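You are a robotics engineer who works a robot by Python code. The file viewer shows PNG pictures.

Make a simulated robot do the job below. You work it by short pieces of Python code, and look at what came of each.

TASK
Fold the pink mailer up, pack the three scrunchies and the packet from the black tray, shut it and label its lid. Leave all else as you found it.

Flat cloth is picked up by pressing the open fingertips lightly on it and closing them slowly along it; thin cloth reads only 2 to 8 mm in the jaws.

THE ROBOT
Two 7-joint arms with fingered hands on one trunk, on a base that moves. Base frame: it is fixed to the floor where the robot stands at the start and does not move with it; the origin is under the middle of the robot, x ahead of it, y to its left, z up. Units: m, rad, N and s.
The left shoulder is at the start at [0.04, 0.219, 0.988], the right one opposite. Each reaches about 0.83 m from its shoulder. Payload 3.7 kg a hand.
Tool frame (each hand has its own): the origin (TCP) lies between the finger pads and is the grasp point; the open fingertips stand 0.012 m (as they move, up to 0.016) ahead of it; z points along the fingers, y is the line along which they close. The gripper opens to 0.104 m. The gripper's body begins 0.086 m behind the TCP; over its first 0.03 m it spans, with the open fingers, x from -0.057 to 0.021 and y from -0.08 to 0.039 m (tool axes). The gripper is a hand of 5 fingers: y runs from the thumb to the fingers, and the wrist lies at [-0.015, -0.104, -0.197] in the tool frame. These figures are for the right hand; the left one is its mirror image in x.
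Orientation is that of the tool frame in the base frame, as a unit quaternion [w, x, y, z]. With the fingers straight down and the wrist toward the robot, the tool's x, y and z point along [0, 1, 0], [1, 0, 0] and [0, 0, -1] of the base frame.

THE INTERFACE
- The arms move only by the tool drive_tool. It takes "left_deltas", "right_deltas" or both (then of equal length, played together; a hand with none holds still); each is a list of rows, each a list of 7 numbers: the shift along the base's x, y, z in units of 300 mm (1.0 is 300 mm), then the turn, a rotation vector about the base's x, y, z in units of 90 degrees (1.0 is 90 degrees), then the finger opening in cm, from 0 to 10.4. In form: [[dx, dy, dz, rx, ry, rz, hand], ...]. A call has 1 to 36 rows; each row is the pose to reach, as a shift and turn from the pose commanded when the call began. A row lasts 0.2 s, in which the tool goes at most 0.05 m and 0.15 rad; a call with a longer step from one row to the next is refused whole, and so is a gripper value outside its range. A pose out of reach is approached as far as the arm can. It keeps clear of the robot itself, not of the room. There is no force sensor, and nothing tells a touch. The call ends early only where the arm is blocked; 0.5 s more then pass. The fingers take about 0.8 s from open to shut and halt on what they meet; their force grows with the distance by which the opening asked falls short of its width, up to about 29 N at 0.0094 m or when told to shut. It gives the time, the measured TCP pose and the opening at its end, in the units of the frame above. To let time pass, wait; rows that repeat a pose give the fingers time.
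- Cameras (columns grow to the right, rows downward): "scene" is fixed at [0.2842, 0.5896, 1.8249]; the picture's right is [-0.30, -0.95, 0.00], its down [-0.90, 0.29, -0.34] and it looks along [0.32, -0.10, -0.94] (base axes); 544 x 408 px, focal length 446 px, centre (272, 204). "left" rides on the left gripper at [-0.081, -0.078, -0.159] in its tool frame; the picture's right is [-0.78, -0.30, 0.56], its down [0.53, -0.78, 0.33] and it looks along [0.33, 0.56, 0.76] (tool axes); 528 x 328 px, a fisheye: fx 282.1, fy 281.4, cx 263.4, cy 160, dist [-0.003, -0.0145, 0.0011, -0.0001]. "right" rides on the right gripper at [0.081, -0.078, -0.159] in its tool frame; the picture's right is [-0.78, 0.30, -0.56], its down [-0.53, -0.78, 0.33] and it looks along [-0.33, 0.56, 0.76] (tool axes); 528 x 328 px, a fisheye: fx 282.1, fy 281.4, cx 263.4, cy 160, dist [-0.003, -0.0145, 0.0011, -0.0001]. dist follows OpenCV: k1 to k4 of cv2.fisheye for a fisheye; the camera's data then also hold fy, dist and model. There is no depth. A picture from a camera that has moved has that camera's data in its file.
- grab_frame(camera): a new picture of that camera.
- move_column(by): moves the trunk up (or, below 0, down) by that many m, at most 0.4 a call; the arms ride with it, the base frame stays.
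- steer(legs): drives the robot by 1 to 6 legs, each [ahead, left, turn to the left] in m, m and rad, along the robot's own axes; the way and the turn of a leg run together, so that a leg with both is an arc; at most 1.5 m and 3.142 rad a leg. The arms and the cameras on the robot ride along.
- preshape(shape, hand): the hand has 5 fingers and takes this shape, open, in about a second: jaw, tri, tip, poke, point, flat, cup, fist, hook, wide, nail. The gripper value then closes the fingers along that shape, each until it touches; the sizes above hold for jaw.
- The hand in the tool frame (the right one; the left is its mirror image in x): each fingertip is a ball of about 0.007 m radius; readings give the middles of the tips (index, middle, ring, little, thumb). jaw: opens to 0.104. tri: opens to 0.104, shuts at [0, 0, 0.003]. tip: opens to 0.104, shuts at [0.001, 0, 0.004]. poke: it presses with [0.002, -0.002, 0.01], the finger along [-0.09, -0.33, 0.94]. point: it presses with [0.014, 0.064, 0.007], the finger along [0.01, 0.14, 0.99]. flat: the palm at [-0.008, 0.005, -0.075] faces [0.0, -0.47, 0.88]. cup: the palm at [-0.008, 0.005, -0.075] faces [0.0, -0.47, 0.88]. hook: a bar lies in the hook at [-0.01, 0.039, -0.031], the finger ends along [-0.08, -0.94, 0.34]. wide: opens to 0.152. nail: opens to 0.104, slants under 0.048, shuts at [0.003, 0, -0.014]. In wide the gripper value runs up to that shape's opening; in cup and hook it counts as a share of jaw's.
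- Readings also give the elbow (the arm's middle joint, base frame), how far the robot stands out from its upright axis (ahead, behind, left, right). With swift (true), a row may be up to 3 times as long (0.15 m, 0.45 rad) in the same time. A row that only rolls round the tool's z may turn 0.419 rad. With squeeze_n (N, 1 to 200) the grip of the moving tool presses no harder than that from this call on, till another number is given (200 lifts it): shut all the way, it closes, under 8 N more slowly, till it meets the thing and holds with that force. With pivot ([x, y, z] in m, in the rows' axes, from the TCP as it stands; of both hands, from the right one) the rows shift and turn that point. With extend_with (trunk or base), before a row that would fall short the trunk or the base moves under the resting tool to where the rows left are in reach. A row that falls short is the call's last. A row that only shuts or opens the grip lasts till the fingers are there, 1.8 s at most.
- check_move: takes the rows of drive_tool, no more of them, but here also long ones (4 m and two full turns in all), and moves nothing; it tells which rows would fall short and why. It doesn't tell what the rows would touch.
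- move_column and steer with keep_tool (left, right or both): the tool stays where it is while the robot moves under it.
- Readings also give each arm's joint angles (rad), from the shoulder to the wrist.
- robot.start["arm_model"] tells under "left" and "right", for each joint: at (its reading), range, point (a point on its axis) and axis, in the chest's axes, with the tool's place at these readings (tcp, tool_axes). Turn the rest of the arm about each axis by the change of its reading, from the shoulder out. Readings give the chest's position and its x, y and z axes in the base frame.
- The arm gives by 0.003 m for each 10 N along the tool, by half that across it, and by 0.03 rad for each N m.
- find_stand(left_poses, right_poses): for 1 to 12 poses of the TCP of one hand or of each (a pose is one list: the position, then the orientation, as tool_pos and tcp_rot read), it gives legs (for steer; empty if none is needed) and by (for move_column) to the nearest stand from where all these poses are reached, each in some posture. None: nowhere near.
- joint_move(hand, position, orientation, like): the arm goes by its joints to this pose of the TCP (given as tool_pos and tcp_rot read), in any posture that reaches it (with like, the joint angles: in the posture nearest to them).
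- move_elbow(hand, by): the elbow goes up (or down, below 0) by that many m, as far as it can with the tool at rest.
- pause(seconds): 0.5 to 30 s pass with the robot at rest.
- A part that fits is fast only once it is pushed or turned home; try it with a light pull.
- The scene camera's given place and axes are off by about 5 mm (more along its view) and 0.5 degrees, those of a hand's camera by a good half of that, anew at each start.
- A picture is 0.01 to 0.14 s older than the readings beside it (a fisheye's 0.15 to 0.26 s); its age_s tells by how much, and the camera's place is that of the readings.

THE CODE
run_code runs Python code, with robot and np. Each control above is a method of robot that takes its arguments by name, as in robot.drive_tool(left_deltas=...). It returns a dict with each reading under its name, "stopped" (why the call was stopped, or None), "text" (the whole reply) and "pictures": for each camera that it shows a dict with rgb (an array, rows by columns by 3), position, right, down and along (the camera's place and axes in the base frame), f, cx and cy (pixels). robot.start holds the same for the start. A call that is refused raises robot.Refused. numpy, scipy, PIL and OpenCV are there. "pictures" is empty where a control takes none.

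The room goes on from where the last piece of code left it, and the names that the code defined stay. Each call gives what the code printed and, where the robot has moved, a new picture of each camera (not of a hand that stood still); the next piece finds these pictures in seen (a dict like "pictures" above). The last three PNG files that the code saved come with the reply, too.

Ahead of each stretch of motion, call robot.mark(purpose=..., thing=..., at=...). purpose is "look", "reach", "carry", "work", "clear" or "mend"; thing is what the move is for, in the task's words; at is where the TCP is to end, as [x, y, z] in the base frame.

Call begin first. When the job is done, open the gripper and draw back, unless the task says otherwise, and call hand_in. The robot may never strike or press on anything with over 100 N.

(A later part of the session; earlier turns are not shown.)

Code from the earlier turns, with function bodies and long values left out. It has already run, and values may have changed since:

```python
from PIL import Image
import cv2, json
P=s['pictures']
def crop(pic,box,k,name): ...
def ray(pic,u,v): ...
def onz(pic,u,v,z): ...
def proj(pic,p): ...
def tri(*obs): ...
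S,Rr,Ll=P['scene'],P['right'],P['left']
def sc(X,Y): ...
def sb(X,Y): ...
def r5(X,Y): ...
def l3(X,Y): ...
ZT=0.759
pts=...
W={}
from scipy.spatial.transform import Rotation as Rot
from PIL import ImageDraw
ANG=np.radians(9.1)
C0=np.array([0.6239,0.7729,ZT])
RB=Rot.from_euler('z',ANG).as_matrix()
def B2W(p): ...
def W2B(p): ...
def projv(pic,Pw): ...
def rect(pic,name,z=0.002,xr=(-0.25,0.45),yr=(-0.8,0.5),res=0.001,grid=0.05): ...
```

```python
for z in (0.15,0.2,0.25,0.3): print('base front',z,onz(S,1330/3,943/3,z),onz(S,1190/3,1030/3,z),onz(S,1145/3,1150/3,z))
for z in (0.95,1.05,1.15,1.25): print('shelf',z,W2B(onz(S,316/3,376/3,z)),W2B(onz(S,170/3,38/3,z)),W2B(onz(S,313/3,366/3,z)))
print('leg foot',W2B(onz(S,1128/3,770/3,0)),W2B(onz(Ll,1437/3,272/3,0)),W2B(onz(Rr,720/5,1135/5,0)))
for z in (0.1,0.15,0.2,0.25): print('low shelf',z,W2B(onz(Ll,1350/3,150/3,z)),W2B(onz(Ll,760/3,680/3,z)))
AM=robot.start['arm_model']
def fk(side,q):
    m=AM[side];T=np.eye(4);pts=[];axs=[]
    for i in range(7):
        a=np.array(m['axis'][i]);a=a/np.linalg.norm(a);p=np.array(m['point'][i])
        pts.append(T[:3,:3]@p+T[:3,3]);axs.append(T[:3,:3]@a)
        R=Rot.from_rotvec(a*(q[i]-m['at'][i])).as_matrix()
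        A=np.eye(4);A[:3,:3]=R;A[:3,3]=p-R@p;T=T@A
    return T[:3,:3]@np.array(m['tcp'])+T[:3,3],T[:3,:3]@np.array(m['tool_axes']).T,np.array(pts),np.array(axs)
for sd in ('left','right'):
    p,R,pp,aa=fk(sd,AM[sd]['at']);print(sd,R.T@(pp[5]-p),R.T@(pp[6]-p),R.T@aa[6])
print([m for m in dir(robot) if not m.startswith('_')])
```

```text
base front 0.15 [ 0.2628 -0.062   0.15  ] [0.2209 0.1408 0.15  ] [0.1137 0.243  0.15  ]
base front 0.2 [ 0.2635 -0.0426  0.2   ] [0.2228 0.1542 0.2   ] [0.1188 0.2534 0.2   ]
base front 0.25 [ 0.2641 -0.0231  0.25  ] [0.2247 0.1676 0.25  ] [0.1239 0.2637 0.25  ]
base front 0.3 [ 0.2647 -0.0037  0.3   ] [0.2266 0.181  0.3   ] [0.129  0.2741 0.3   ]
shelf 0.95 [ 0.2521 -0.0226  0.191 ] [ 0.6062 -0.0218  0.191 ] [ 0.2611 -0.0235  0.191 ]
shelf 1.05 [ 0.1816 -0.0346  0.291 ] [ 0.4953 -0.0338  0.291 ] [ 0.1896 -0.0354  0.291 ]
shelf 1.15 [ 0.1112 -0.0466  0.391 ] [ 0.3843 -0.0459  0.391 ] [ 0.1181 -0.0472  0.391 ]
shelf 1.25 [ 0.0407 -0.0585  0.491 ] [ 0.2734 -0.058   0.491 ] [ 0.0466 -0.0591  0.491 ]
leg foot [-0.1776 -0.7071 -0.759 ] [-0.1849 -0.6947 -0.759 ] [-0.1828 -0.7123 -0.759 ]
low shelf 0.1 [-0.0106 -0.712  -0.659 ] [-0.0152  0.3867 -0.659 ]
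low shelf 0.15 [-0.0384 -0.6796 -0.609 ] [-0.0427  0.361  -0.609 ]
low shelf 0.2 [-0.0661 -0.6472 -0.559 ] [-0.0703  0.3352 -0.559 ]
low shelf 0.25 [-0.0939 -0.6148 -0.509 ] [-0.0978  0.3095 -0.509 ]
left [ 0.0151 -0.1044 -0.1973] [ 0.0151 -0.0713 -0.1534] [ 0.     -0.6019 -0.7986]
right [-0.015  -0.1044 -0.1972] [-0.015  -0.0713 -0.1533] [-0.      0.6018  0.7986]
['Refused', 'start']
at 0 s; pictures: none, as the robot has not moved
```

```python
from scipy.optimize import least_squares
R0=np.array([[0,1,0],[1,0,0],[0,0,-1.]]).T
def ori(yaw=0,pitch=0,roll=0):
    # box-frame orientation; pitch>0 tilts fingers forward, roll about the forward axis (>0 tilts fingers to the left)
    return Rot.from_euler('z',yaw,degrees=True).as_matrix()@Rot.from_euler('x',roll,degrees=True).as_matrix()@Rot.from_euler('y',-pitch,degrees=True).as_matrix()@R0
print(ori(0,30,0)[:,2],ori(0,0,30)[:,2],ori(30,0,0)[:,1])
def ik(side,p,R,q0,w=0.002):
    rg=np.array(AM[side]['range'])
    def f(q):
        pp,RR,_,_=fk(side,q)
        return np.r_[(pp-p),0.2*Rot.from_matrix(RR@R.T).as_rotvec(),w*(q-q0)]
    r=least_squares(f,np.clip(q0,rg[:,0]+0.06,rg[:,1]-0.06),bounds=(rg[:,0]+0.05,rg[:,1]-0.05),max_nfev=60)
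    return r.x,np.linalg.norm(r.fun[:6])
def test(side,p,o,RX=-0.52,H=0.05,q0=None):
    pc=np.array(p)-np.array([RX,0,0.987+H-ZT])
    q,e=ik(side,pc,ori(*o),np.array(q0 if q0 is not None else AM[side]['at']))
    el=fk(side,q)[2][3]+np.array([RX,0,0.987+H-ZT])
    return q,e,el
keys=[((-0.15,-0.05,0.02),(0,35,0)),((-0.05,-0.05,0.08),(0,35,0)),((0,0,0.01),(30,0,0)),((0.11,-0.19,0.02),(60,35,0)),((0.11,-0.19,0.02),(90,35,0)),((0.16,-0.17,0.02),(0,0,0)),((-0.07,-0.23,0.02),(0,35,0)),((0,-0.115,0.04),(90,0,0)),((0,-0.38,0.02),(0,0,0)),((-0.13,-0.63,0.08),(0,60,0))]
for sd,sg in (('right',1),('left',-1)):
  for q0 in (None,[0.5,0.6,-0.6,1.6,-1.0,1.0,0.0],[0.5,0.6,-0.6,1.6,2.0,-1.0,0]):
    print(sd,q0)
    for p,o in keys:
        q,e,el=test(sd,(p[0],sg*p[1],p[2]),(sg*o[0],o[1],sg*o[2]),q0=q0)
        print('  ',p,o,np.round(q,2),round(e,4),np.round(el,2))
```

```text
[ 0.5    0.    -0.866] [ 0.     0.5   -0.866] [0.866 0.5   0.   ]
right None
   (-0.15, -0.05, 0.02) (0, 35, 0) [ 1.84 -0.19 -2.5   2.41 -2.63  1.96 -0.28] 0.0001 [-0.18 -0.15  0.34]
   (-0.05, -0.05, 0.08) (0, 35, 0) [ 1.88  0.26 -2.25  2.27 -2.81  1.67 -0.85] 0.0001 [-0.18 -0.29  0.36]
   (0, 0, 0.01) (30, 0, 0) [ 1.53  0.43 -1.74  1.7  -2.17  0.96 -2.17] 0.0 [-0.18 -0.34  0.26]
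   (0.11, -0.19, 0.02) (60, 35, 0) [ 1.54  0.72 -2.12  1.06 -2.77 -0.73 -1.98] 0.0001 [-0.23 -0.42  0.26]
   (0.11, -0.19, 0.02) (90, 35, 0) [ 1.36  0.32 -2.26  0.14 -2.78 -1.59 -1.93] 0.0233 [-0.18 -0.31  0.2 ]
   (0.16, -0.17, 0.02) (0, 0, 0) [ 1.5   0.46 -1.66  1.11 -2.04  0.95 -2.31] 0.0 [-0.19 -0.35  0.26]
   (-0.07, -0.23, 0.02) (0, 35, 0) [ 2.01  0.66 -2.52  2.37 -2.81  1.44 -0.95] 0.0635 [-0.24 -0.41  0.37]
   (0, -0.115, 0.04) (90, 0, 0) [ 2.09  0.54 -2.52  1.9  -1.89  0.11 -2.95] 0.0901 [-0.23 -0.38  0.4 ]
   (0, -0.38, 0.02) (0, 0, 0) [ 1.55  1.26 -1.73  1.77 -2.02  0.85 -2.45] 0.0001 [-0.37 -0.52  0.27]
   (-0.13, -0.63, 0.08) (0, 60, 0) [ 1.99  2.   -2.38  1.47 -2.42 -0.7  -2.51] 0.0001 [-0.58 -0.52  0.21]
right [0.5, 0.6, -0.6, 1.6, -1.0, 1.0, 0.0]
   (-0.15, -0.05, 0.02) (0, 35, 0) [-0.54 -0.32 -0.58  2.41 -0.77 -0.75  0.17] 0.0001 [-0.62 -0.11  0.01]
   (-0.05, -0.05, 0.08) (0, 35, 0) [ 0.   -0.35 -0.46  2.27 -0.61 -1.12  0.11] 0.0001 [-0.46 -0.1  -0.02]
   (0, 0, 0.01) (30, 0, 0) [ 0.67  0.03 -0.56  1.7   0.33 -1.6   0.17] 0.0001 [-0.27 -0.22  0.04]
   (0.11, -0.19, 0.02) (60, 35, 0) [ 0.95  0.7  -0.9   1.06 -0.91  0.87  1.81] 0.0001 [-0.27 -0.41  0.14]
   (0.11, -0.19, 0.02) (90, 35, 0) [ 1.27  0.31 -0.8   0.13 -1.07  1.63  1.3 ] 0.0233 [-0.18 -0.31  0.2 ]
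   (0.16, -0.17, 0.02) (0, 0, 0) [ 0.93 -0.02 -0.1   1.11  0.01 -1.39  0.1 ] 0.0001 [-0.21 -0.21  0.1 ]
   (-0.07, -0.23, 0.02) (0, 35, 0) [-0.16  0.47 -0.14  2.38 -0.09 -0.95  0.54] 0.0001 [-0.51 -0.36 -0.01]
   (0, -0.115, 0.04) (90, 0, 0) [ 1.13  0.56 -0.96  1.38 -1.51  1.43  2.25] 0.0001 [-0.22 -0.38  0.17]
   (0, -0.38, 0.02) (0, 0, 0) [ 0.65  1.1  -0.57  1.77  0.95 -1.19  0.46] 0.0001 [-0.37 -0.5   0.17]
   (-0.13, -0.63, 0.08) (0, 60, 0) [-0.59  0.82  0.82  1.46 -0.4   0.62  1.4 ] 0.0001 [-0.58 -0.46  0.1 ]
right [0.5, 0.6, -0.6, 1.6, 2.0, -1.0, 0]
   (-0.15, -0.05, 0.02) (0, 35, 0) [-0.02  0.24 -0.95  2.41 -0.86 -1.37  0.8 ] 0.0001 [-0.47 -0.28 -0.03]
   (-0.05, -0.05, 0.08) (0, 35, 0) [ 0.44  0.24 -0.86  2.27 -0.47 -1.54  0.8 ] 0.0001 [-0.33 -0.28  0.  ]
   (0, 0, 0.01) (30, 0, 0) [ 0.96  0.32 -1.    1.7   0.66 -1.39  0.55] 0.0001 [-0.22 -0.3   0.11]
   (0.11, -0.19, 0.02) (60, 35, 0) [ 0.81  0.56 -0.49  1.06  1.85 -1.04 -1.23] 0.0001 [-0.27 -0.38  0.1 ]
   (0.11, -0.19, 0.02) (90, 35, 0) [ 1.27  0.3  -0.64  0.14  1.92 -1.64 -1.84] 0.0233 [-0.18 -0.31  0.2 ]
   (0.16, -0.17, 0.02) (0, 0, 0) [ 1.18  0.39 -1.01  1.11  0.71 -1.21  0.6 ] 0.0 [-0.2  -0.33  0.17]
   (-0.07, -0.23, 0.02) (0, 35, 0) [-0.18  0.06  0.07  2.38  0.09 -0.95 -0.01] 0.0001 [-0.52 -0.24 -0.04]
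   (0, -0.115, 0.04) (90, 0, 0) [ 1.09  0.54 -0.89  1.38  1.58 -1.47 -0.89] 0.0 [-0.22 -0.37  0.16]
   (0, -0.38, 0.02) (0, 0, 0) [ 0.63  1.09 -0.54  1.77  0.94 -1.2   0.45] 0.0 [-0.37 -0.5   0.16]
   (-0.13, -0.63, 0.08) (0, 60, 0) [-0.13  0.56  1.06  1.47  1.91 -0.98 -1.29] 0.0 [-0.5  -0.4   0.02]
left None
   (-0.15, -0.05, 0.02) (0, 35, 0) [ 0.47  0.46 -1.37  2.42  2.44  1.74 -1.95] 0.0001 [-0.34  0.34  0.02]
   (-0.05, -0.05, 0.08) (0, 35, 0) [ 0.88  0.48 -1.28  2.28 -0.24 -1.71  1.27] 0.0001 [-0.25  0.35  0.1 ]
   (0, 0, 0.01) (30, 0, 0) [ 1.2   0.43 -1.33  1.71  0.83 -1.2   0.75] 0.0001 [-0.2   0.33  0.18]
   (0.11, -0.19, 0.02) (60, 35, 0) [ 1.01  0.73 -1.03  1.04  2.38 -0.84 -1.4 ] 0.0001 [-0.26  0.42  0.16]
   (0.11, -0.19, 0.02) (90, 35, 0) [ 1.29  0.33 -1.12  0.13  2.39 -1.61 -1.86] 0.0246 [-0.18  0.3   0.2 ]
   (0.16, -0.17, 0.02) (0, 0, 0) [ 1.39  0.47 -1.43  1.11  0.98 -1.04  0.76] 0.0001 [-0.19  0.34  0.23]
   (-0.07, -0.23, 0.02) (0, 35, 0) [ 0.93  1.21 -1.57  2.38  2.79  1.19 -1.43] 0.0001 [-0.38  0.51  0.2 ]
   (0, -0.115, 0.04) (90, 0, 0) [ 1.38  0.66 -1.39  1.38  1.93 -1.19 -0.96] 0.0 [-0.22  0.39  0.23]
   (0, -0.38, 0.02) (0, 0, 0) [ 1.16  1.26 -1.27  1.76  1.09 -0.94  0.61] 0.0001 [-0.37  0.51  0.24]
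   (-0.13, -0.63, 0.08) (0, 60, 0) [ 2.83  2.48 -2.19  1.44  2.2  -0.81 -1.42] 0.0001 [-0.54  0.42  0.05]
left [0.5, 0.6, -0.6, 1.6, -1.0, 1.0, 0.0]
   (-0.15, -0.05, 0.02) (0, 35, 0) [-0.53 -0.31 -0.57  2.42 -0.75 -0.76  0.17] 0.0001 [-0.62  0.11  0.01]
   (-0.05, -0.05, 0.08) (0, 35, 0) [-0.   -0.35 -0.44  2.28 -0.59 -1.12  0.09] 0.0001 [-0.46  0.1  -0.02]
   (0, 0, 0.01) (30, 0, 0) [ 0.68  0.06 -0.57  1.71  0.36 -1.59  0.18] 0.0001 [-0.27  0.22  0.04]
   (0.11, -0.19, 0.02) (60, 35, 0) [ 0.95  0.7  -0.89  1.04 -0.9   0.88  1.79] 0.0001 [-0.27  0.41  0.14]
   (0.11, -0.19, 0.02) (90, 35, 0) [ 1.27  0.32 -0.83  0.13 -1.03  1.63  1.29] 0.0247 [-0.18  0.3   0.2 ]
   (0.16, -0.17, 0.02) (0, 0, 0) [ 0.92 -0.04 -0.05  1.11 -0.02 -1.39  0.07] 0.0001 [-0.21  0.2   0.1 ]
   (-0.07, -0.23, 0.02) (0, 35, 0) [-0.17  0.49 -0.13  2.38 -0.08 -0.94  0.55] 0.0001 [-0.51  0.36 -0.  ]
   (0, -0.115, 0.04) (90, 0, 0) [ 1.13  0.57 -0.96  1.38 -1.5   1.43  2.24] 0.0001 [-0.23  0.37  0.17]
   (0, -0.38, 0.02) (0, 0, 0) [ 0.64  1.11 -0.57  1.76  0.96 -1.17  0.45] 0.0001 [-0.38  0.5   0.17]
   (-0.13, -0.63, 0.08) (0, 60, 0) [-0.58  0.82  0.81  1.44 -0.4   0.64  1.4 ] 0.0001 [-0.58  0.46  0.1 ]
left [0.5, 0.6, -0.6, 1.6, 2.0, -1.0, 0]
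   (-0.15, -0.05, 0.02) (0, 35, 0) [-0.06  0.23 -0.91  2.42 -0.85 -1.33  0.78] 0.0001 [-0.49  0.27 -0.03]
   (-0.05, -0.05, 0.08) (0, 35, 0) [ 0.42  0.24 -0.84  2.28 -0.46 -1.53  0.78] 0.0001 [-0.34  0.28  0.  ]
   (0, 0, 0.01) (30, 0, 0) [ 0.95  0.33 -0.99  1.71  0.66 -1.39  0.54] 0.0001 [-0.22  0.3   0.11]
   (0.11, -0.19, 0.02) (60, 35, 0) [ 0.81  0.56 -0.48  1.04  1.86 -1.05 -1.24] 0.0001 [-0.27  0.38  0.1 ]
   (0.11, -0.19, 0.02) (90, 35, 0) [ 1.26  0.31 -0.63  0.14  1.91 -1.64 -1.84] 0.0246 [-0.18  0.3   0.2 ]
   (0.16, -0.17, 0.02) (0, 0, 0) [ 1.18  0.4  -1.    1.11  0.71 -1.2   0.6 ] 0.0 [-0.2   0.32  0.18]
   (-0.07, -0.23, 0.02) (0, 35, 0) [-0.18  0.07  0.09  2.38  0.12 -0.95 -0.01] 0.0001 [-0.52  0.24 -0.04]
   (0, -0.115, 0.04) (90, 0, 0) [ 1.09  0.55 -0.88  1.38  1.59 -1.47 -0.9 ] 0.0 [-0.23  0.37  0.16]
   (0, -0.38, 0.02) (0, 0, 0) [ 0.63  1.1  -0.54  1.76  0.96 -1.18  0.44] 0.0 [-0.38  0.49  0.17]
   (-0.13, -0.63, 0.08) (0, 60, 0) [-0.13  0.56  1.06  1.44  1.92 -0.98 -1.3 ] 0.0 [-0.5   0.4   0.02]
at 0 s; pictures: none, as the robot has not moved
```

```python
def q2R(q): return Rot.from_quat([q[1],q[2],q[3],q[0]]).as_matrix()
def R2q(R):
    x,y,z,w=Rot.from_matrix(R).as_quat(); return [float(w),float(x),float(y),float(z)]
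CMD={}   # commanded pose, world frame
LAST={}
def upd(r):
    LAST.update({k:v for k,v in r.items() if k!='pictures'})
def sync(sides=('left','right')):
    for sd in sides:
        w=CMD[sd][2] if sd in CMD else 10.4
        CMD[sd]=[np.array(LAST[sd+'_tool_pos']),q2R(LAST[sd+'_tcp_rot']),w]
upd(robot.start);sync()
def cur(sd):
    return W2B(CMD[sd][0]),RB.T@CMD[sd][1],CMD[sd][2]
def meas(sd):
    return W2B(LAST[sd+'_tool_pos']),RB.T@q2R(LAST[sd+'_tcp_rot'])
def tips(sd):
    p,R=meas(sd); return p+np.array(LAST[sd+'_fingertips'])@R.T
def report(sides=('left','right')):
    print('t',LAST['t'],'stopped',LAST['stopped'])
    for sd in sides:
        p,R=meas(sd);c,Rc,w=cur(sd)
        print(sd,'p',p,'err',p-c,'rot err',np.degrees(Rot.from_matrix(R@Rc.T).as_rotvec()).round(1),'w',LAST[sd+'_width'],'q',np.round(LAST[sd+'_joint angles'],2),'elbow',W2B(LAST[sd+'_elbow']).round(2))
def extra(r):
    keys=('t:','left_','right_','trunk travel','robot x','stands out','chest')
    for l in r['text'].split('\n'):
        if l.strip() and not l.startswith(keys): print('>>',l)
robot.mark(purpose='reach',thing='pink mailer',at=list(map(float,B2W([-0.1,0.1,0.2]))))
r=robot.move_column(by=0.12);upd(r);sync();print(r['text'])
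r=robot.joint_move(hand='right',position=[0.30,-0.12,0.99],orientation=R2q(ori(10,20,0)),like=[0.8,0.7,-1.0,2.2,0.3,-1.3,0.7]);upd(r);sync();print(r['text'])
```

```text
t: 2.0
left_tool_pos: [0.1898, 0.6706, 1.0028]
left_tcp_rot: [0.0, 0.708, 0.707, -0.001]
left_width: 0.1035
left_shape: jaw
left_fingertips: [[-0.0069, 0.058, 0.0031], [0.0108, 0.059, 0.0031], [0.0278, 0.0594, 0.0007], [0.0433, 0.0565, -0.0192], [-0.0004, -0.0592, 0.0018]]
left_joint angles: [1.325, 2.208, -1.229, 1.492, 2.122, -1.222, -0.726]
left_elbow: [-0.126, 0.485, 1.1567]
right_tool_pos: [0.4181, 0.0782, 1.0546]
right_tcp_rot: [0.0, 0.707, 0.707, 0.0]
right_width: 0.1034
right_shape: jaw
right_fingertips: [[0.006, 0.0575, 0.003], [-0.0114, 0.059, 0.0037], [-0.0281, 0.059, -0.0001], [-0.0425, 0.0572, -0.019], [0.0002, -0.0583, 0.0021]]
right_joint angles: [1.922, 0.099, -1.435, 1.773, -1.841, 1.728, -1.508]
right_elbow: [0.337, -0.23, 1.2192]
trunk travel left (down, up): [-0.345, 0.126]
robot x, y, heading: [0.0008, -0.0021, -0.001]
stands out: [0.494, 0.378, 0.737, 0.284]
chest position: [-0.0001, 0.0034, 1.1065]
chest axes: [[1.0, 0.0, 0.0001], [0.0, 1.0, -0.0029], [-0.0001, 0.0029, 1.0]]
Traceback (most recent call last):
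  File "code8", line 31, in <module>
    r=robot.joint_move(hand='right',position=[0.30,-0.12,0.99],orientation=R2q(ori(10,20,0)),like=[0.8,0.7,-1.0,2.2,0.3,-1.3,0.7]);upd(r);sync();print(r['text'])
Refused: it found no way there; nothing moved
at 2 s; pictures: scene, right, left
```

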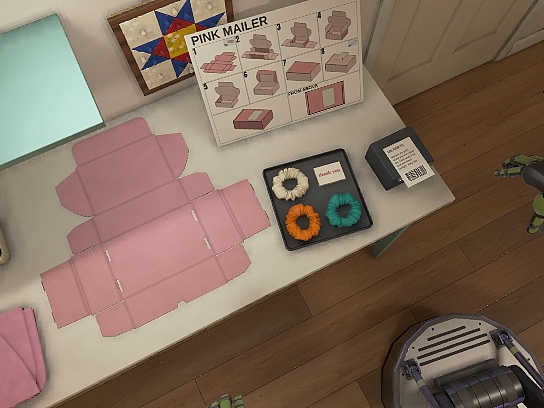

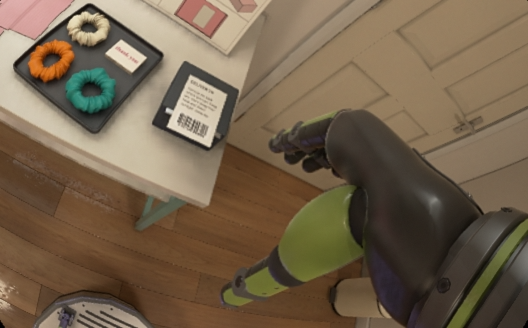

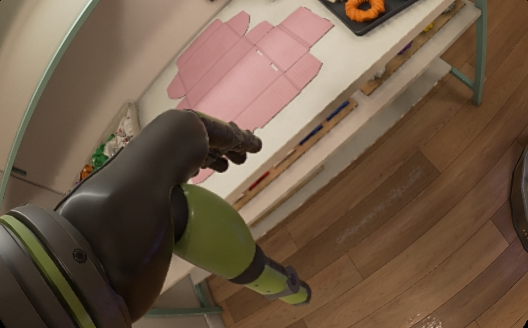

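```python
qs=np.array(LAST['right_joint angles']);ch=np.array(LAST['chest position'])
res=[]
for x in (0.36,0.42,0.48):
 for y in (-0.15,-0.05,0.05):
  for z in (1.0,1.06):
   for yaw in (0,20):
    for pit in (25,40):
     for q0 in ([0.8,0.5,-1.0,2.1,0.0,-1.2,0.6],[0.3,0.2,-0.6,2.1,-0.5,-1.0,0.2]):
      q,e=ik('right',np.array([x,y,z])-ch,ori(yaw,pit,0),np.array(q0))
      if e>0.002: continue
      path=np.array([fk('right',qs+(q-qs)*t)[0] for t in np.linspace(0,1,21)])
      a,b=path[0],path[-1];d=(b-a)/np.linalg.norm(b-a)
      tt=np.clip((path-a)@d,0,np.linalg.norm(b-a));dev=np.linalg.norm(path-a-tt[:,None]*d,axis=1).max()
      sink=min(a[2],b[2])-path[:,2].min()
      res.append((round(dev,3),round(sink,3),x,y,z,yaw,pit,np.round(q,2).tolist()))
res.sort()
for t in res[:25]: print(t)
```

```text
(np.float64(0.204), np.float64(0.0), 0.48, -0.15, 1.0, 20, 40, [0.65, 0.97, -0.61, 2.43, 0.37, -1.03, 0.88])
(np.float64(0.26), np.float64(0.0), 0.48, -0.05, 1.0, 20, 40, [0.75, 0.53, -0.78, 2.38, 0.13, -1.35, 0.81])
(np.float64(0.261), np.float64(0.0), 0.48, -0.15, 1.0, 20, 25, [0.86, 0.85, -0.61, 2.33, 0.71, -1.35, 0.72])
(np.float64(0.262), np.float64(0.0), 0.48, -0.15, 1.0, 0, 40, [0.67, 0.61, -0.68, 2.46, -0.04, -1.59, 0.88])
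(np.float64(0.267), np.float64(0.01), 0.48, -0.15, 1.06, 20, 40, [0.83, 0.91, -0.53, 2.42, 0.58, -1.2, 0.79])
(np.float64(0.275), np.float64(0.0), 0.42, -0.05, 1.0, 0, 25, [1.55, 0.46, -1.43, 2.42, 0.57, -1.96, 1.66])
(np.float64(0.291), np.float64(0.0), 0.48, 0.05, 1.0, 20, 40, [0.81, 0.19, -0.95, 2.21, -0.1, -1.48, 0.8])
(np.float64(0.294), np.float64(0.0), 0.48, -0.05, 1.0, 0, 40, [0.76, 0.26, -0.9, 2.32, -0.31, -1.75, 0.83])
(np.float64(0.295), np.float64(0.0), 0.48, -0.05, 1.0, 20, 25, [0.93, 0.46, -0.75, 2.27, 0.44, -1.61, 0.76])
(np.float64(0.3), np.float64(0.0), 0.48, -0.15, 1.0, 0, 25, [0.85, 0.56, -0.63, 2.37, 0.3, -1.82, 0.85])
(np.float64(0.301), np.float64(0.0), 0.42, 0.05, 1.0, 0, 25, [1.69, 0.12, -1.56, 2.15, 0.66, -1.96, 1.84])
(np.float64(0.303), np.float64(0.009), 0.42, -0.05, 1.06, 0, 25, [1.71, 0.46, -1.32, 2.37, 0.79, -1.96, 1.63])
(np.float64(0.304), np.float64(0.011), 0.48, -0.05, 1.06, 20, 40, [0.93, 0.47, -0.72, 2.37, 0.29, -1.51, 0.78])
(np.float64(0.306), np.float64(0.0), 0.48, -0.15, 1.0, 20, 40, [0.38, 0.47, -0.16, 2.43, 0.45, -1.27, 0.3])
(np.float64(0.307), np.float64(0.012), 0.48, 0.05, 1.06, 0, 40, [1.52, 0.14, -1.4, 2.07, 0.22, -1.96, 1.48])
(np.float64(0.309), np.float64(0.0), 0.48, 0.05, 1.0, 0, 25, [1.27, 0.1, -1.21, 1.99, 0.23, -1.96, 1.29])
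(np.float64(0.31), np.float64(0.0), 0.42, 0.05, 1.0, 20, 40, [0.76, 0.14, -1.03, 2.38, -0.21, -1.66, 0.78])
(np.float64(0.313), np.float64(0.0), 0.48, 0.05, 1.0, 0, 40, [0.83, -0.02, -1.06, 2.08, -0.47, -1.8, 0.87])
(np.float64(0.314), np.float64(0.009), 0.48, -0.15, 1.06, 0, 40, [0.87, 0.56, -0.62, 2.46, 0.12, -1.75, 0.82])
(np.float64(0.315), np.float64(0.0), 0.48, -0.05, 1.0, 0, 25, [0.97, 0.26, -0.86, 2.23, 0.08, -1.96, 0.92])
(np.float64(0.316), np.float64(0.008), 0.48, -0.05, 1.06, 0, 25, [1.38, 0.39, -1.04, 2.19, 0.49, -1.96, 1.22])
(np.float64(0.317), np.float64(0.007), 0.48, -0.15, 1.06, 20, 25, [1.02, 0.77, -0.53, 2.28, 0.84, -1.52, 0.68])
(np.float64(0.319), np.float64(0.0), 0.48, 0.05, 1.0, 20, 25, [0.97, 0.12, -0.88, 2.1, 0.2, -1.7, 0.77])
(np.float64(0.322), np.float64(0.009), 0.36, 0.05, 1.06, 0, 25, [2.03, 0.05, -1.51, 2.24, 1.07, -1.96, 2.06])
(np.float64(0.323), np.float64(0.0), 0.36, 0.05, 1.0, 0, 25, [1.93, 0.0, -1.66, 2.28, 0.94, -1.96, 2.18])
at 2 s; pictures: none, as the robot has not moved
```

```python
def plan(sd,wps,n_list):
    p0,R0_,w0=CMD[sd]; rows=[];pp,Rp,wp=p0,R0_,w0;abs_=[]
    for (p,R,w),n in zip(wps,n_list):
        rv=Rot.from_matrix(R@Rp.T).as_rotvec()
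        for i in range(1,n+1):
            t=i/n
            abs_.append((pp+(p-pp)*t,Rot.from_rotvec(rv*t).as_matrix()@Rp,wp+(w-wp)*t))
        pp,Rp,wp=p,R,w
    return abs_
def torows(sd,abs_):
    p0,R0_,w0=CMD[sd]
    return [list(map(float,np.r_[(p-p0)/0.3,Rot.from_matrix(R@R0_.T).as_rotvec()/(np.pi/2),w])) for p,R,w in abs_]
def norm_wps(sd,wps):
    out=[];p,R,w=CMD[sd]
    for wp in wps:
        if wp is not None:
            if wp[0] is not None: p=B2W(wp[0])
            if len(wp)>1 and wp[1] is not None: R=RB@(ori(*wp[1]) if np.ndim(wp[1])==1 else np.array(wp[1]))
            if len(wp)>2 and wp[2] is not None: w=wp[2]
        out.append((p,R,w))
    return out
def build(left=None,right=None,v=0.04,a=0.13,n=None):
    D={sd:norm_wps(sd,w) for sd,w in (('left',left),('right',right)) if w is not None}
    L=max(len(w) for w in D.values())
    for sd in D: D[sd]+= [D[sd][-1]]*(L-len(D[sd]))
    vs=v if np.ndim(v) else [v]*L
    ns=[]
    for i in range(L):
        k=1
        for sd,w in D.items():
            pr=CMD[sd] if i==0 else w[i-1]
            k=max(k,int(np.ceil(np.linalg.norm(w[i][0]-pr[0])/vs[i]-1e-6)),int(np.ceil(Rot.from_matrix(w[i][1]@pr[1].T).magnitude()/a-1e-6)))
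        if n is not None and n[i]: k=max(k,n[i])
        ns.append(k)
    return {sd:plan(sd,w,ns) for sd,w in D.items()}
def go(left=None,right=None,v=0.04,a=0.13,n=None,quiet=False,**kw):
    A=build(left,right,v,a,n);N=len(next(iter(A.values())))
    for i in range(0,N,36):
        args={sd+'_deltas':torows(sd,A[sd][i:i+36]) for sd in A}
        r=robot.drive_tool(**args,**kw);upd(r);extra(r)
        if r.get('pictures'): PIC.update(r['pictures'])
        for sd in A: CMD[sd]=list(A[sd][i:i+36][-1])
        if r['stopped']:
            print('STOPPED',r['stopped']);report(tuple(A));sync(tuple(A));return r
    if not quiet: report(tuple(A))
    return r
def chk(left=None,right=None,v=0.2,a=0.6):
    A=build(left,right,v,a)
    r=robot.check_move(**{sd+'_deltas':torows(sd,A[sd][:36]) for sd in A});print(r['text'])
PIC={}
robot.mark(purpose='reach',thing='pink mailer',at=[0.48,-0.15,1.0])
for pos,o,lk in [([0.48,-0.15,1.0],(30,40,0),[0.65,1.05,-0.6,2.4,0.6,-0.8,0.8]),([0.52,-0.12,1.0],(35,42,0),[0.65,1.0,-0.6,2.3,0.6,-0.7,0.8])]:
    try:
        r=robot.joint_move(hand='right',position=pos,orientation=R2q(ori(*o)),like=lk);upd(r);sync(('right',));print(r['text']);break
    except robot.Refused as e: print('refused',e)
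```

```text
t: 5.8
left_tool_pos: [0.1898, 0.671, 1.0041]
left_tcp_rot: [0.001, 0.707, 0.707, 0.0]
left_width: 0.1035
left_shape: jaw
left_fingertips: [[-0.0069, 0.058, 0.0031], [0.0108, 0.059, 0.0031], [0.0278, 0.0594, 0.0007], [0.0433, 0.0565, -0.0192], [-0.0004, -0.0592, 0.0018]]
left_joint angles: [1.325, 2.204, -1.229, 1.482, 2.122, -1.227, -0.73]
left_elbow: [-0.126, 0.485, 1.1533]
right_tool_pos: [0.4796, -0.1481, 1.0]
right_tcp_rot: [0.17, 0.47, 0.815, 0.294]
right_width: 0.1037
right_shape: jaw
right_fingertips: [[0.006, 0.0575, 0.003], [-0.0114, 0.059, 0.0037], [-0.0284, 0.0602, 0.0002], [-0.0425, 0.0572, -0.019], [0.0002, -0.0583, 0.0021]]
right_joint angles: [0.798, 1.161, -0.784, 2.349, 0.543, -0.702, 0.862]
right_elbow: [0.151, -0.5054, 1.0205]
trunk travel left (down, up): [-0.345, 0.126]
robot x, y, heading: [0.0008, -0.0021, -0.001]
stands out: [0.544, 0.379, 0.737, 0.577]
chest position: [-0.001, 0.0019, 1.1056]
chest axes: [[1.0, 0.0, 0.0007], [0.0, 1.0, -0.0011], [-0.0007, 0.0011, 1.0]]
at 6 s; pictures: scene, right
```

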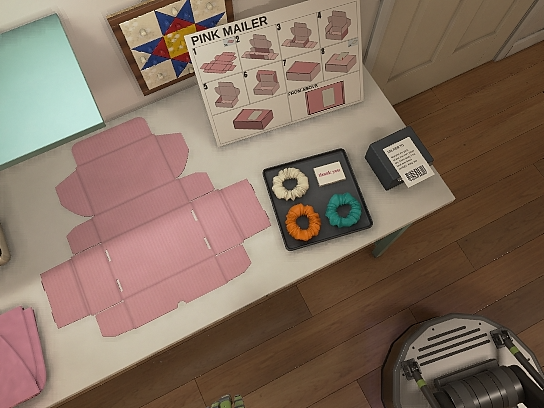

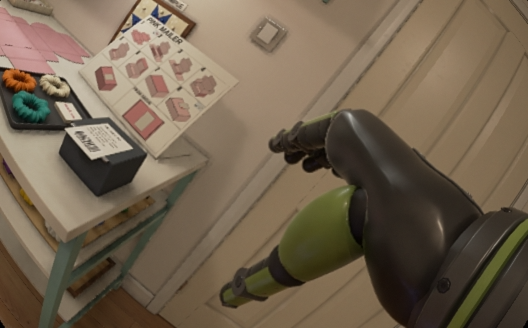

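```python
sync(('left',))
robot.mark(purpose='reach',thing='pink mailer',at=list(map(float,B2W([-0.07,0.16,0.21]))))
r=go(left=[(W2B([0.45,0.16,0.97]),RB.T@ori(-25,5,0),8.0)],v=0.048)
tgt=B2W([-0.52,0,0])[:2]-np.array(LAST['robot x, y, heading'][:2]);th=ANG-LAST['robot x, y, heading'][2]
al=Rot.from_euler('z',-th/2).as_matrix()[:2,:2]@tgt/np.sinc(th/2/np.pi)
print(al,th)
r=robot.steer(legs=[[float(al[0]),float(al[1]),float(th)]]);upd(r);sync();print(r['text'])
print(W2B([*LAST['robot x, y, heading'][:2],0]));report()
```

```text
>> left joints allow a turn about the tool's z of: [3.665, -2.269]
t 9.3 stopped None
left p [-0.2682 -0.5826  0.2124] err [ 0.0004 -0.0049  0.0014] rot err [0.  0.2 0.1] w 0.081 q [ 1.19  0.92 -0.91  2.2   1.1  -1.43  0.7 ] elbow [-0.44 -0.24  0.28]
[0.1648 0.6825] 0.159824961931484
t: 13.5
left_tool_pos: [0.5387, 0.9034, 0.9698]
left_tcp_rot: [0.034, 0.8, 0.599, 0.025]
left_width: 0.081
left_shape: jaw
left_fingertips: [[-0.0057, 0.0468, 0.0046], [0.0113, 0.0466, 0.0042], [0.0266, 0.0479, 0.0002], [0.0428, 0.0489, -0.0149], [-0.0001, -0.0464, 0.0027]]
left_joint angles: [1.189, 0.923, -0.913, 2.203, 1.096, -1.429, 0.703]
left_elbow: [0.2744, 1.1713, 1.0425]
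right_tool_pos: [0.6139, 0.6061, 0.9977]
right_tcp_rot: [0.147, 0.407, 0.848, 0.307]
right_width: 0.1037
right_shape: jaw
right_fingertips: [[0.006, 0.0575, 0.003], [-0.0114, 0.059, 0.0037], [-0.0284, 0.0602, 0.0002], [-0.0425, 0.0572, -0.019], [0.0002, -0.0583, 0.0021]]
right_joint angles: [0.792, 1.159, -0.782, 2.349, 0.532, -0.7, 0.866]
right_elbow: [0.3399, 0.2042, 1.0208]
trunk travel left (down, up): [-0.344, 0.127]
robot x, y, heading: [0.116, 0.6827, 0.154]
stands out: [0.546, 0.377, 0.536, 0.578]
chest position: [0.1164, 0.6818, 1.1063]
chest axes: [[0.9886, 0.1508, -0.0014], [-0.1508, 0.9886, -0.0001], [0.0013, 0.0003, 1.0]]
[-0.5158 -0.0087 -0.759 ]
t 13.5 stopped None
left p [-0.0635  0.1423  0.2108] err [0. 0. 0.] rot err [0. 0. 0.] w 0.081 q [ 1.19  0.92 -0.91  2.2   1.1  -1.43  0.7 ] elbow [-0.28  0.45  0.28]
right p [-0.0363 -0.1631  0.2387] err [0. 0. 0.] rot err [0. 0. 0.] w 0.1037 q [ 0.79  1.16 -0.78  2.35  0.53 -0.7   0.87] elbow [-0.37 -0.52  0.26]
at 14 s; pictures: scene, right, left
```

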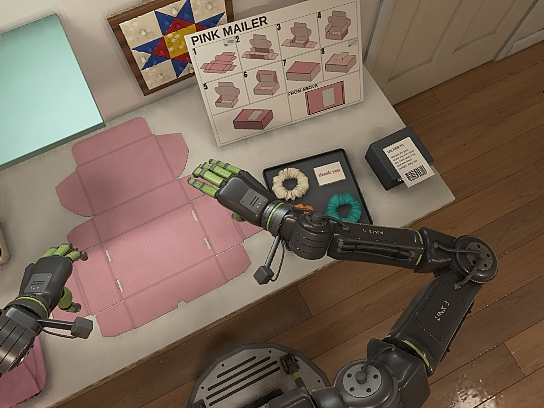

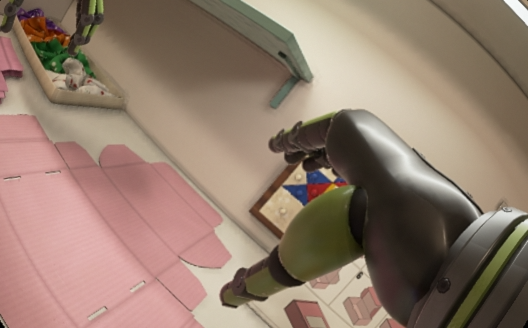

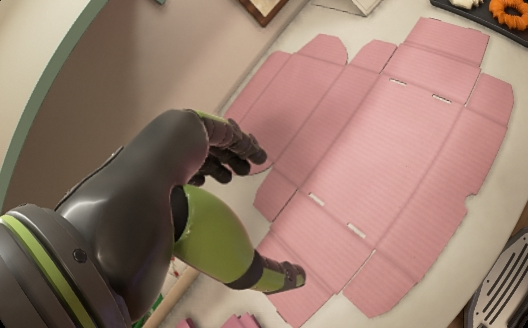

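```python
robot.mark(purpose='reach',thing='pink mailer front wall',at=list(map(float,B2W([-0.17,-0.06,0.02]))))
A_l,A_r,A_s=seen['left'],seen['right'],seen['scene']
rect(A_l,'a.png',xr=(-0.25,0.4),yr=(-0.35,0.35),res=0.0006)
rect(A_r,'b.png',xr=(-0.25,0.4),yr=(-0.35,0.35),res=0.0006)
r=robot.preshape(shape='nail',hand='right');upd(r);print(r['text'])
```

```text
t: 14.4
left_tool_pos: [0.5383, 0.9029, 0.97]
left_tcp_rot: [0.034, 0.8, 0.599, 0.025]
left_width: 0.081
left_shape: jaw
left_fingertips: [[-0.0057, 0.0468, 0.0046], [0.0113, 0.0466, 0.0042], [0.0266, 0.0479, 0.0002], [0.0428, 0.0489, -0.0149], [-0.0001, -0.0464, 0.0027]]
left_joint angles: [1.189, 0.923, -0.913, 2.204, 1.098, -1.431, 0.703]
left_elbow: [0.2744, 1.1713, 1.0425]
right_tool_pos: [0.6135, 0.6057, 0.998]
right_tcp_rot: [0.148, 0.408, 0.847, 0.308]
right_width: 0.0979
right_shape: nail
right_fingertips: [[0.0007, 0.0577, 0.002], [-0.0086, -0.0029, -0.0421], [-0.0252, -0.0089, -0.0487], [-0.0374, -0.0088, -0.0558], [0.0002, -0.0583, 0.0021]]
right_joint angles: [0.791, 1.159, -0.782, 2.349, 0.531, -0.7, 0.866]
right_elbow: [0.3399, 0.2042, 1.0208]
trunk travel left (down, up): [-0.344, 0.127]
robot x, y, heading: [0.116, 0.6828, 0.154]
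stands out: [0.532, 0.377, 0.536, 0.578]
chest position: [0.1162, 0.6814, 1.1063]
chest axes: [[0.9886, 0.1507, -0.0012], [-0.1507, 0.9886, 0.0002], [0.0012, 0.0, 1.0]]
at 15 s; pictures: scene, right, a.png, b.png
```

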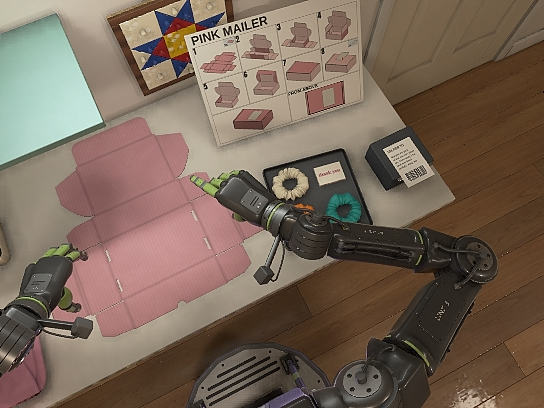

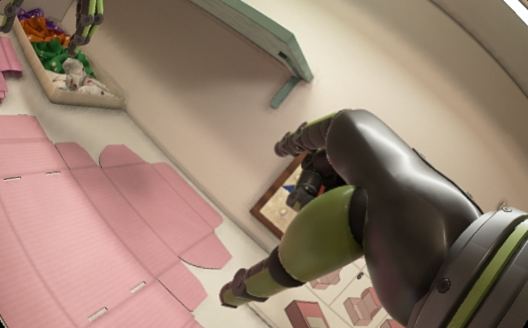

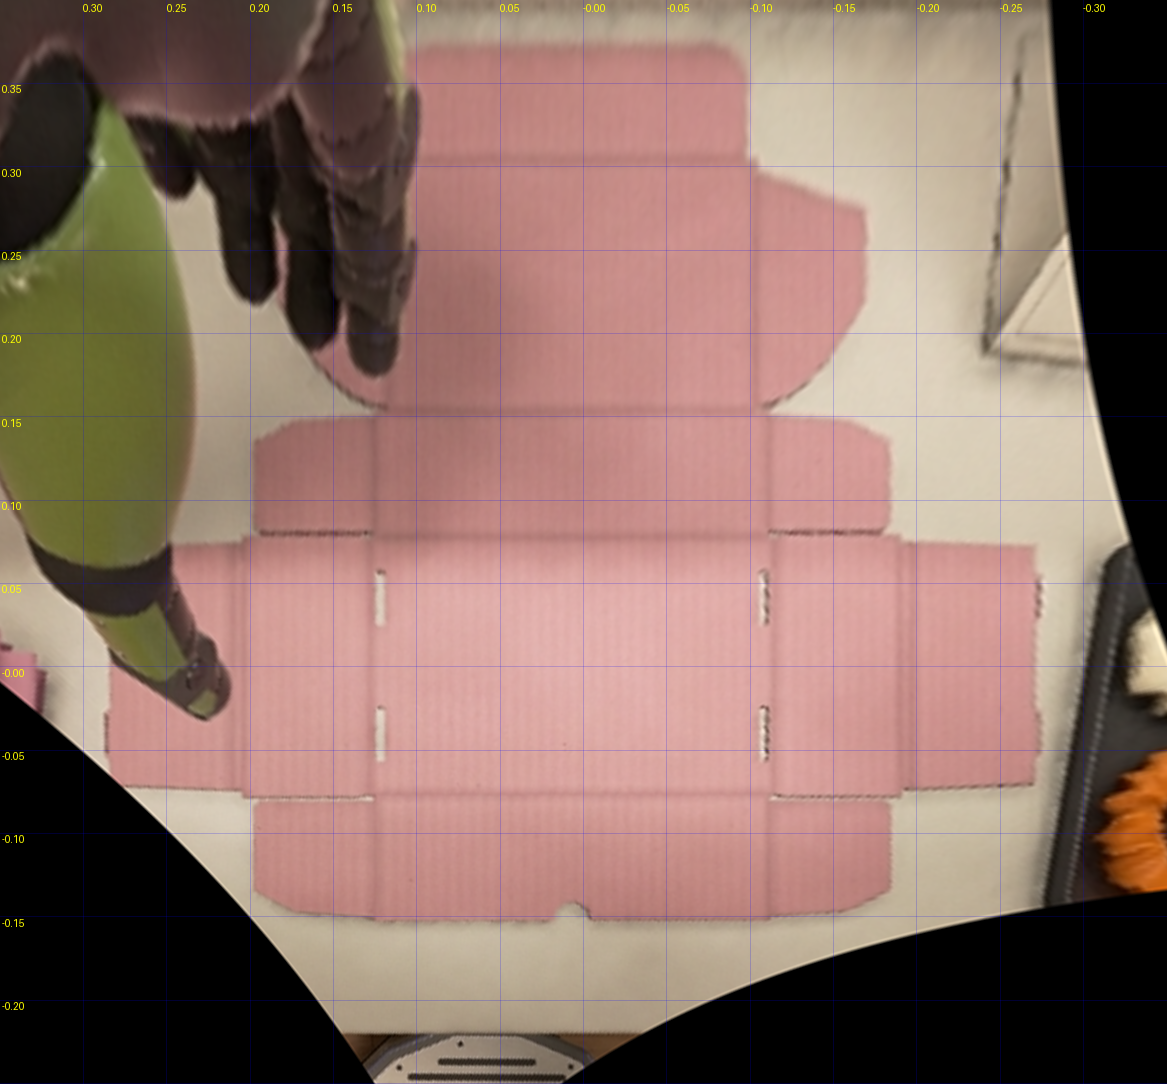

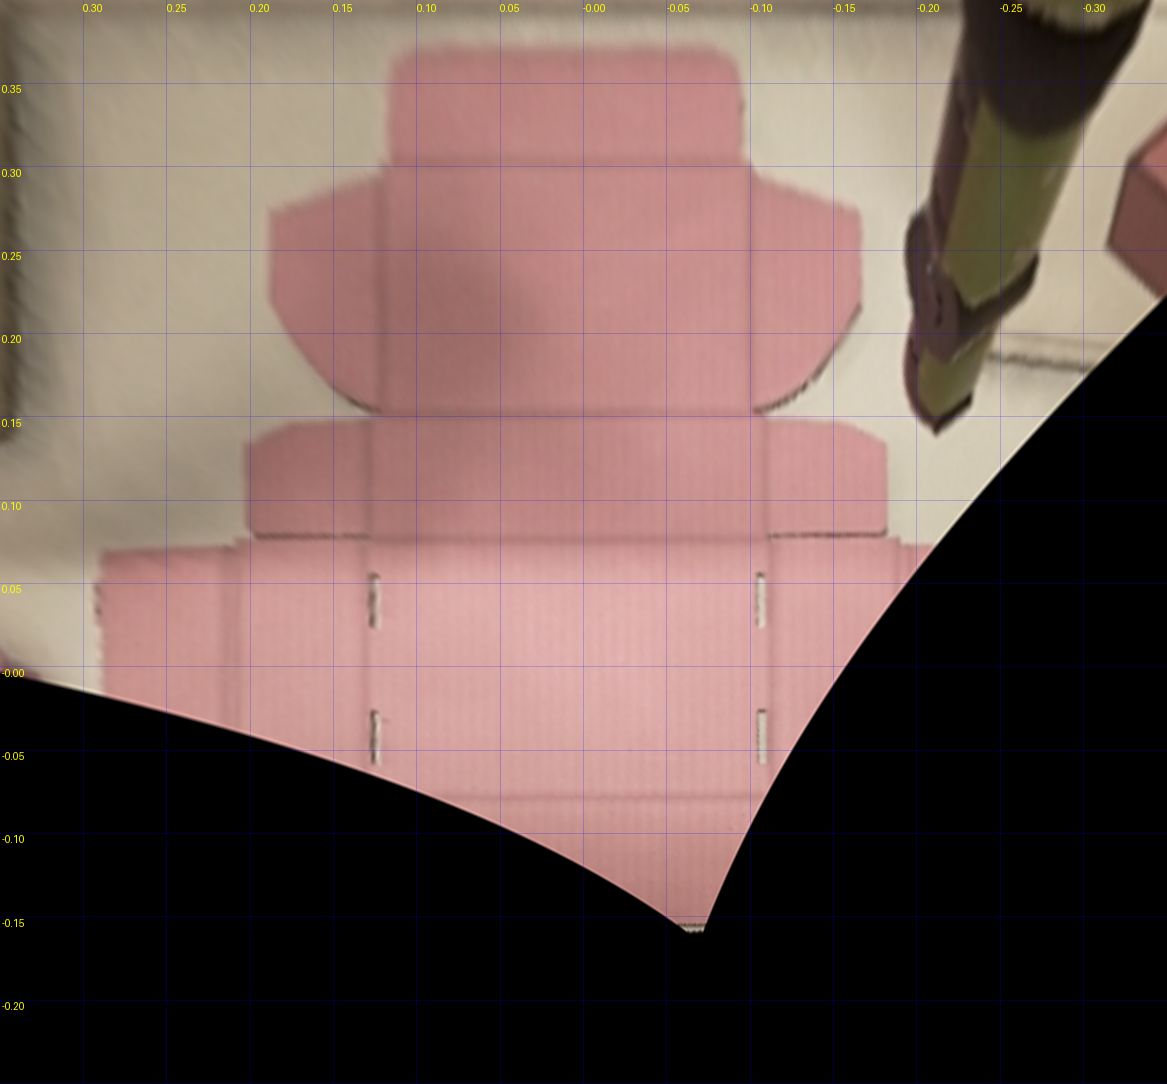

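```python
C0=B2W([0.0,0.0075,0]);
def fixs(pic):
    if pic.get('model')=='fisheye': return pic
    Rc=Rot.from_rotvec(RB[:,0]*0.0070).as_matrix()
    q=dict(pic)
    for k in ('right','down','along'): q[k]=Rc@np.array(pic[k])
    return q
print(W2B(onz(fixs(S),*sb(517,1003)[1:],ZT+0.002)),W2B(onz(fixs(S),*sb(980,778)[1:],ZT+0.002)))
CMD['right'][2]=9.8
Lw=[((0.0,0.08,0.08),(-45,0,0),8.0),((0.02,0.05,0.022),(-50,0,0),8.0)]
Rw=[((-0.12,-0.10,0.13),(18,35,0),6.0),((-0.16,-0.06,0.05),(10,30,0),4.0)]
chk(left=Lw,right=Rw)
```

```text
[-0.078  0.12   0.002] [-0.078  -0.1192  0.002 ]
right hand would fall short: row 1, 2 (row 1: joint 4 at its end (1 is at the shoulder); short by 0.07 m and 0.087 rad; another posture of the arm reaches the last pose; with extend_with the robot looks for a place from which the rows are in reach)
left fingertips at the last pose, as now bent (base frame): [[0.665, 0.795, 0.778], [0.676, 0.808, 0.778], [0.687, 0.819, 0.782], [0.699, 0.831, 0.797], [0.598, 0.861, 0.779]]
right fingertips at the last pose, as now bent (base frame): [[0.521, 0.712, 0.839], [0.45, 0.678, 0.85], [0.449, 0.66, 0.855], [0.448, 0.649, 0.859], [0.425, 0.678, 0.779]]
at 17 s; pictures: scene
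```

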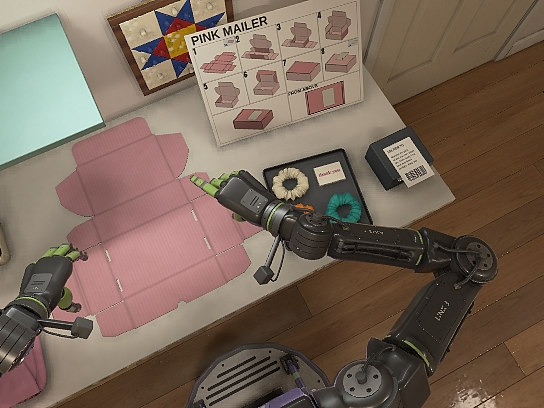

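```python
def chestT():
    return np.array(LAST['chest position']),np.array(LAST['chest axes']).T
def sim(sd,wps,q0=None,show=True):
    c,Rc=chestT();q=np.array(LAST[sd+'_joint angles'] if q0 is None else q0)
    for (p,R,w) in norm_wps(sd,wps):
        q,e=ik(sd,Rc.T@(p-c),Rc.T@R,q)
        pp=fk(sd,q)[2]
        if show: print(sd,W2B(p).round(3),np.round(q,2),'e',round(e,4),'elb',W2B(c+Rc@pp[3]).round(2),'wr',W2B(c+Rc@pp[5]).round(2))
    return q
sim('right',[((-0.08,-0.12,0.15),(25,32,0),6.0),((-0.12,-0.08,0.09),(18,30,0),6.0),((-0.16,-0.05,0.04),(15,30,0),4.0),((-0.16,-0.05,0.01),(15,30,0),4.0),((-0.13,-0.05,0.065),(15,30,0),4.0),((-0.05,-0.05,0.07),(15,30,0),4.0)])
sim('left',Lw)
Rw=[((-0.08,-0.11,0.12),(22,30,0),6.0),((-0.16,-0.05,0.04),(15,30,0),4.0)]
chk(left=Lw,right=Rw,v=0.05)
```

```text
right [-0.08 -0.12  0.15] [ 0.63  0.91 -0.92  2.45  0.17 -1.06  0.96] e 0.0 elb [-0.35 -0.48  0.19] wr [-0.25 -0.22  0.26]
right [-0.12 -0.08  0.09] [ 0.44  0.67 -1.08  2.45 -0.24 -1.3   1.02] e 0.0 elb [-0.36 -0.42  0.12] wr [-0.3  -0.15  0.21]
right [-0.16 -0.05  0.04] [ 0.29  0.56 -1.23  2.38 -0.57 -1.34  1.09] e 0.0 elb [-0.39 -0.39  0.08] wr [-0.34 -0.11  0.16]
right [-0.16 -0.05  0.01] [ 0.25  0.57 -1.25  2.3  -0.63 -1.26  1.16] e 0.0 elb [-0.4  -0.4   0.08] wr [-0.34 -0.11  0.13]
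right [-0.13  -0.05   0.065] [ 0.39  0.53 -1.17  2.37 -0.42 -1.37  1.04] e 0.0 elb [-0.36 -0.39  0.09] wr [-0.31 -0.11  0.18]
right [-0.05 -0.05  0.07] [ 0.54  0.51 -1.07  2.17 -0.22 -1.23  1.02] e 0.0 elb [-0.32 -0.38  0.11] wr [-0.23 -0.11  0.19]
left [-0.    0.08  0.08] [ 1.04  0.7  -1.08  1.77  1.1  -1.13  0.17] e 0.0 elb [-0.25  0.39  0.23] wr [-0.06  0.16  0.28]
left [0.02  0.05  0.022] [ 0.99  0.57 -1.14  1.57  1.09 -1.01  0.01] e 0.0 elb [-0.24  0.35  0.2 ] wr [-0.04  0.14  0.22]
every row is in reach
left fingertips at the last pose, as now bent (base frame): [[0.665, 0.795, 0.778], [0.676, 0.808, 0.778], [0.687, 0.819, 0.782], [0.699, 0.831, 0.797], [0.598, 0.861, 0.779]]
right fingertips at the last pose, as now bent (base frame): [[0.518, 0.726, 0.829], [0.45, 0.686, 0.84], [0.45, 0.668, 0.845], [0.451, 0.656, 0.849], [0.425, 0.684, 0.769]]
at 19 s; pictures: scene
```

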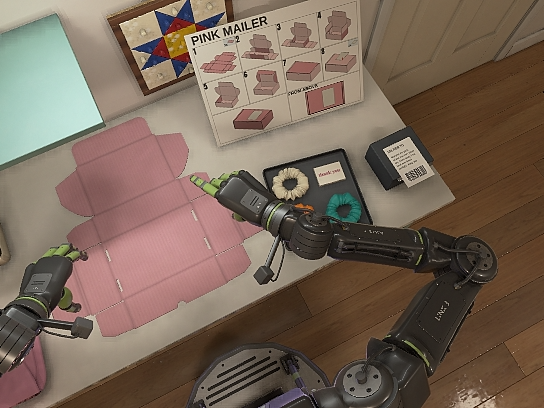

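```python
Rw=[((-0.08,-0.11,0.12),(22,30,0),6.0),((-0.15,-0.05,0.04),(15,30,0),4.0)]
r=go(left=Lw,right=Rw,v=0.035)
print(LAST['right_fingertips']);print(tips('left'));print(tips('right'))
def prof(pic,sd,name,x=0.0,yr=(-0.09,0.08),zr=(-0.12,0.03),res=0.0002):
    p=np.array(LAST[sd+'_tool_pos']);R=q2R(LAST[sd+'_tcp_rot'])
    ys=np.arange(yr[0],yr[1],res);zs=np.arange(zr[0],zr[1],res)
    Z,Y=np.meshgrid(zs,ys,indexing='ij')
    Pw=p+np.stack([np.full_like(Y,x),Y,Z],-1)@R.T
    u,v=projv(pic,Pw)
    im=Image.fromarray(cv2.remap(pic['rgb'],u.astype(np.float32),v.astype(np.float32),cv2.INTER_CUBIC));d=ImageDraw.Draw(im,'RGBA')
    for y in np.arange(np.ceil(yr[0]*100)/100,yr[1],0.01):
        c=(y-yr[0])/res;d.line([(c,0),(c,im.height)],fill=(0,0,255,50));d.text((c,2),'%.2f'%y,fill=(255,255,0,255))
    for z in np.arange(np.ceil(zr[0]*100)/100,zr[1],0.01):
        c=(z-zr[0])/res;d.line([(0,c),(im.width,c)],fill=(0,0,255,50));d.text((2,c),'%.2f'%z,fill=(255,255,0,255))
    for t in LAST[sd+'_fingertips']:
        c,rr=(t[1]-yr[0])/res,(t[2]-zr[0])/res;k=0.007/res;d.ellipse([c-k,rr-k,c+k,rr+k],outline=(255,0,0,255))
    im.save(name)
def snap(*cams):
    for c in cams:
        r=robot.grab_frame(camera=c);PIC[c]=fixs(r['pictures'][c])
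    return [PIC[c] for c in cams]
snap('right','left')
prof(PIC['right'],'right','a.png')
```

```text
>> left joints allow a turn about the tool's z of: [1.745, -3.142]
>> right joints allow a turn about the tool's z of: [1.396, -4.887]
t 23.8 stopped None
left p [0.0169 0.0481 0.0222] err [-0.0031 -0.0019  0.0002] rot err [-0.3 -0.2  0.1] w 0.081 q [ 0.99  0.57 -1.13  1.58  1.07 -1.02  0.02] elbow [-0.24  0.35  0.2 ]
right p [-0.1513 -0.0504  0.043 ] err [-0.0013 -0.0004  0.003 ] rot err [ 0.2 -0.1  0. ] w 0.0406 q [ 0.27  0.56 -1.18  2.37 -0.53 -1.31  1.06] elbow [-0.4  -0.39  0.08]
[[0.0, 0.026, -0.0142], [-0.0089, -0.0046, -0.0467], [-0.0254, -0.0071, -0.0544], [-0.0373, -0.0079, -0.0612], [0.0012, -0.0281, -0.0146]]
[[ 0.0427  0.0086  0.0179]
 [ 0.0556  0.0197  0.0183]
 [ 0.0681  0.0286  0.0223]
 [ 0.0811  0.0383  0.0374]
 [-0.013   0.0835  0.0192]]
[[-0.1364 -0.0465  0.0683]
 [-0.1754 -0.0662  0.081 ]
 [-0.177  -0.0838  0.0864]
 [-0.1778 -0.0963  0.0918]
 [-0.1822 -0.0575  0.0415]]
at 24 s; pictures: scene, right, left, a.png
```

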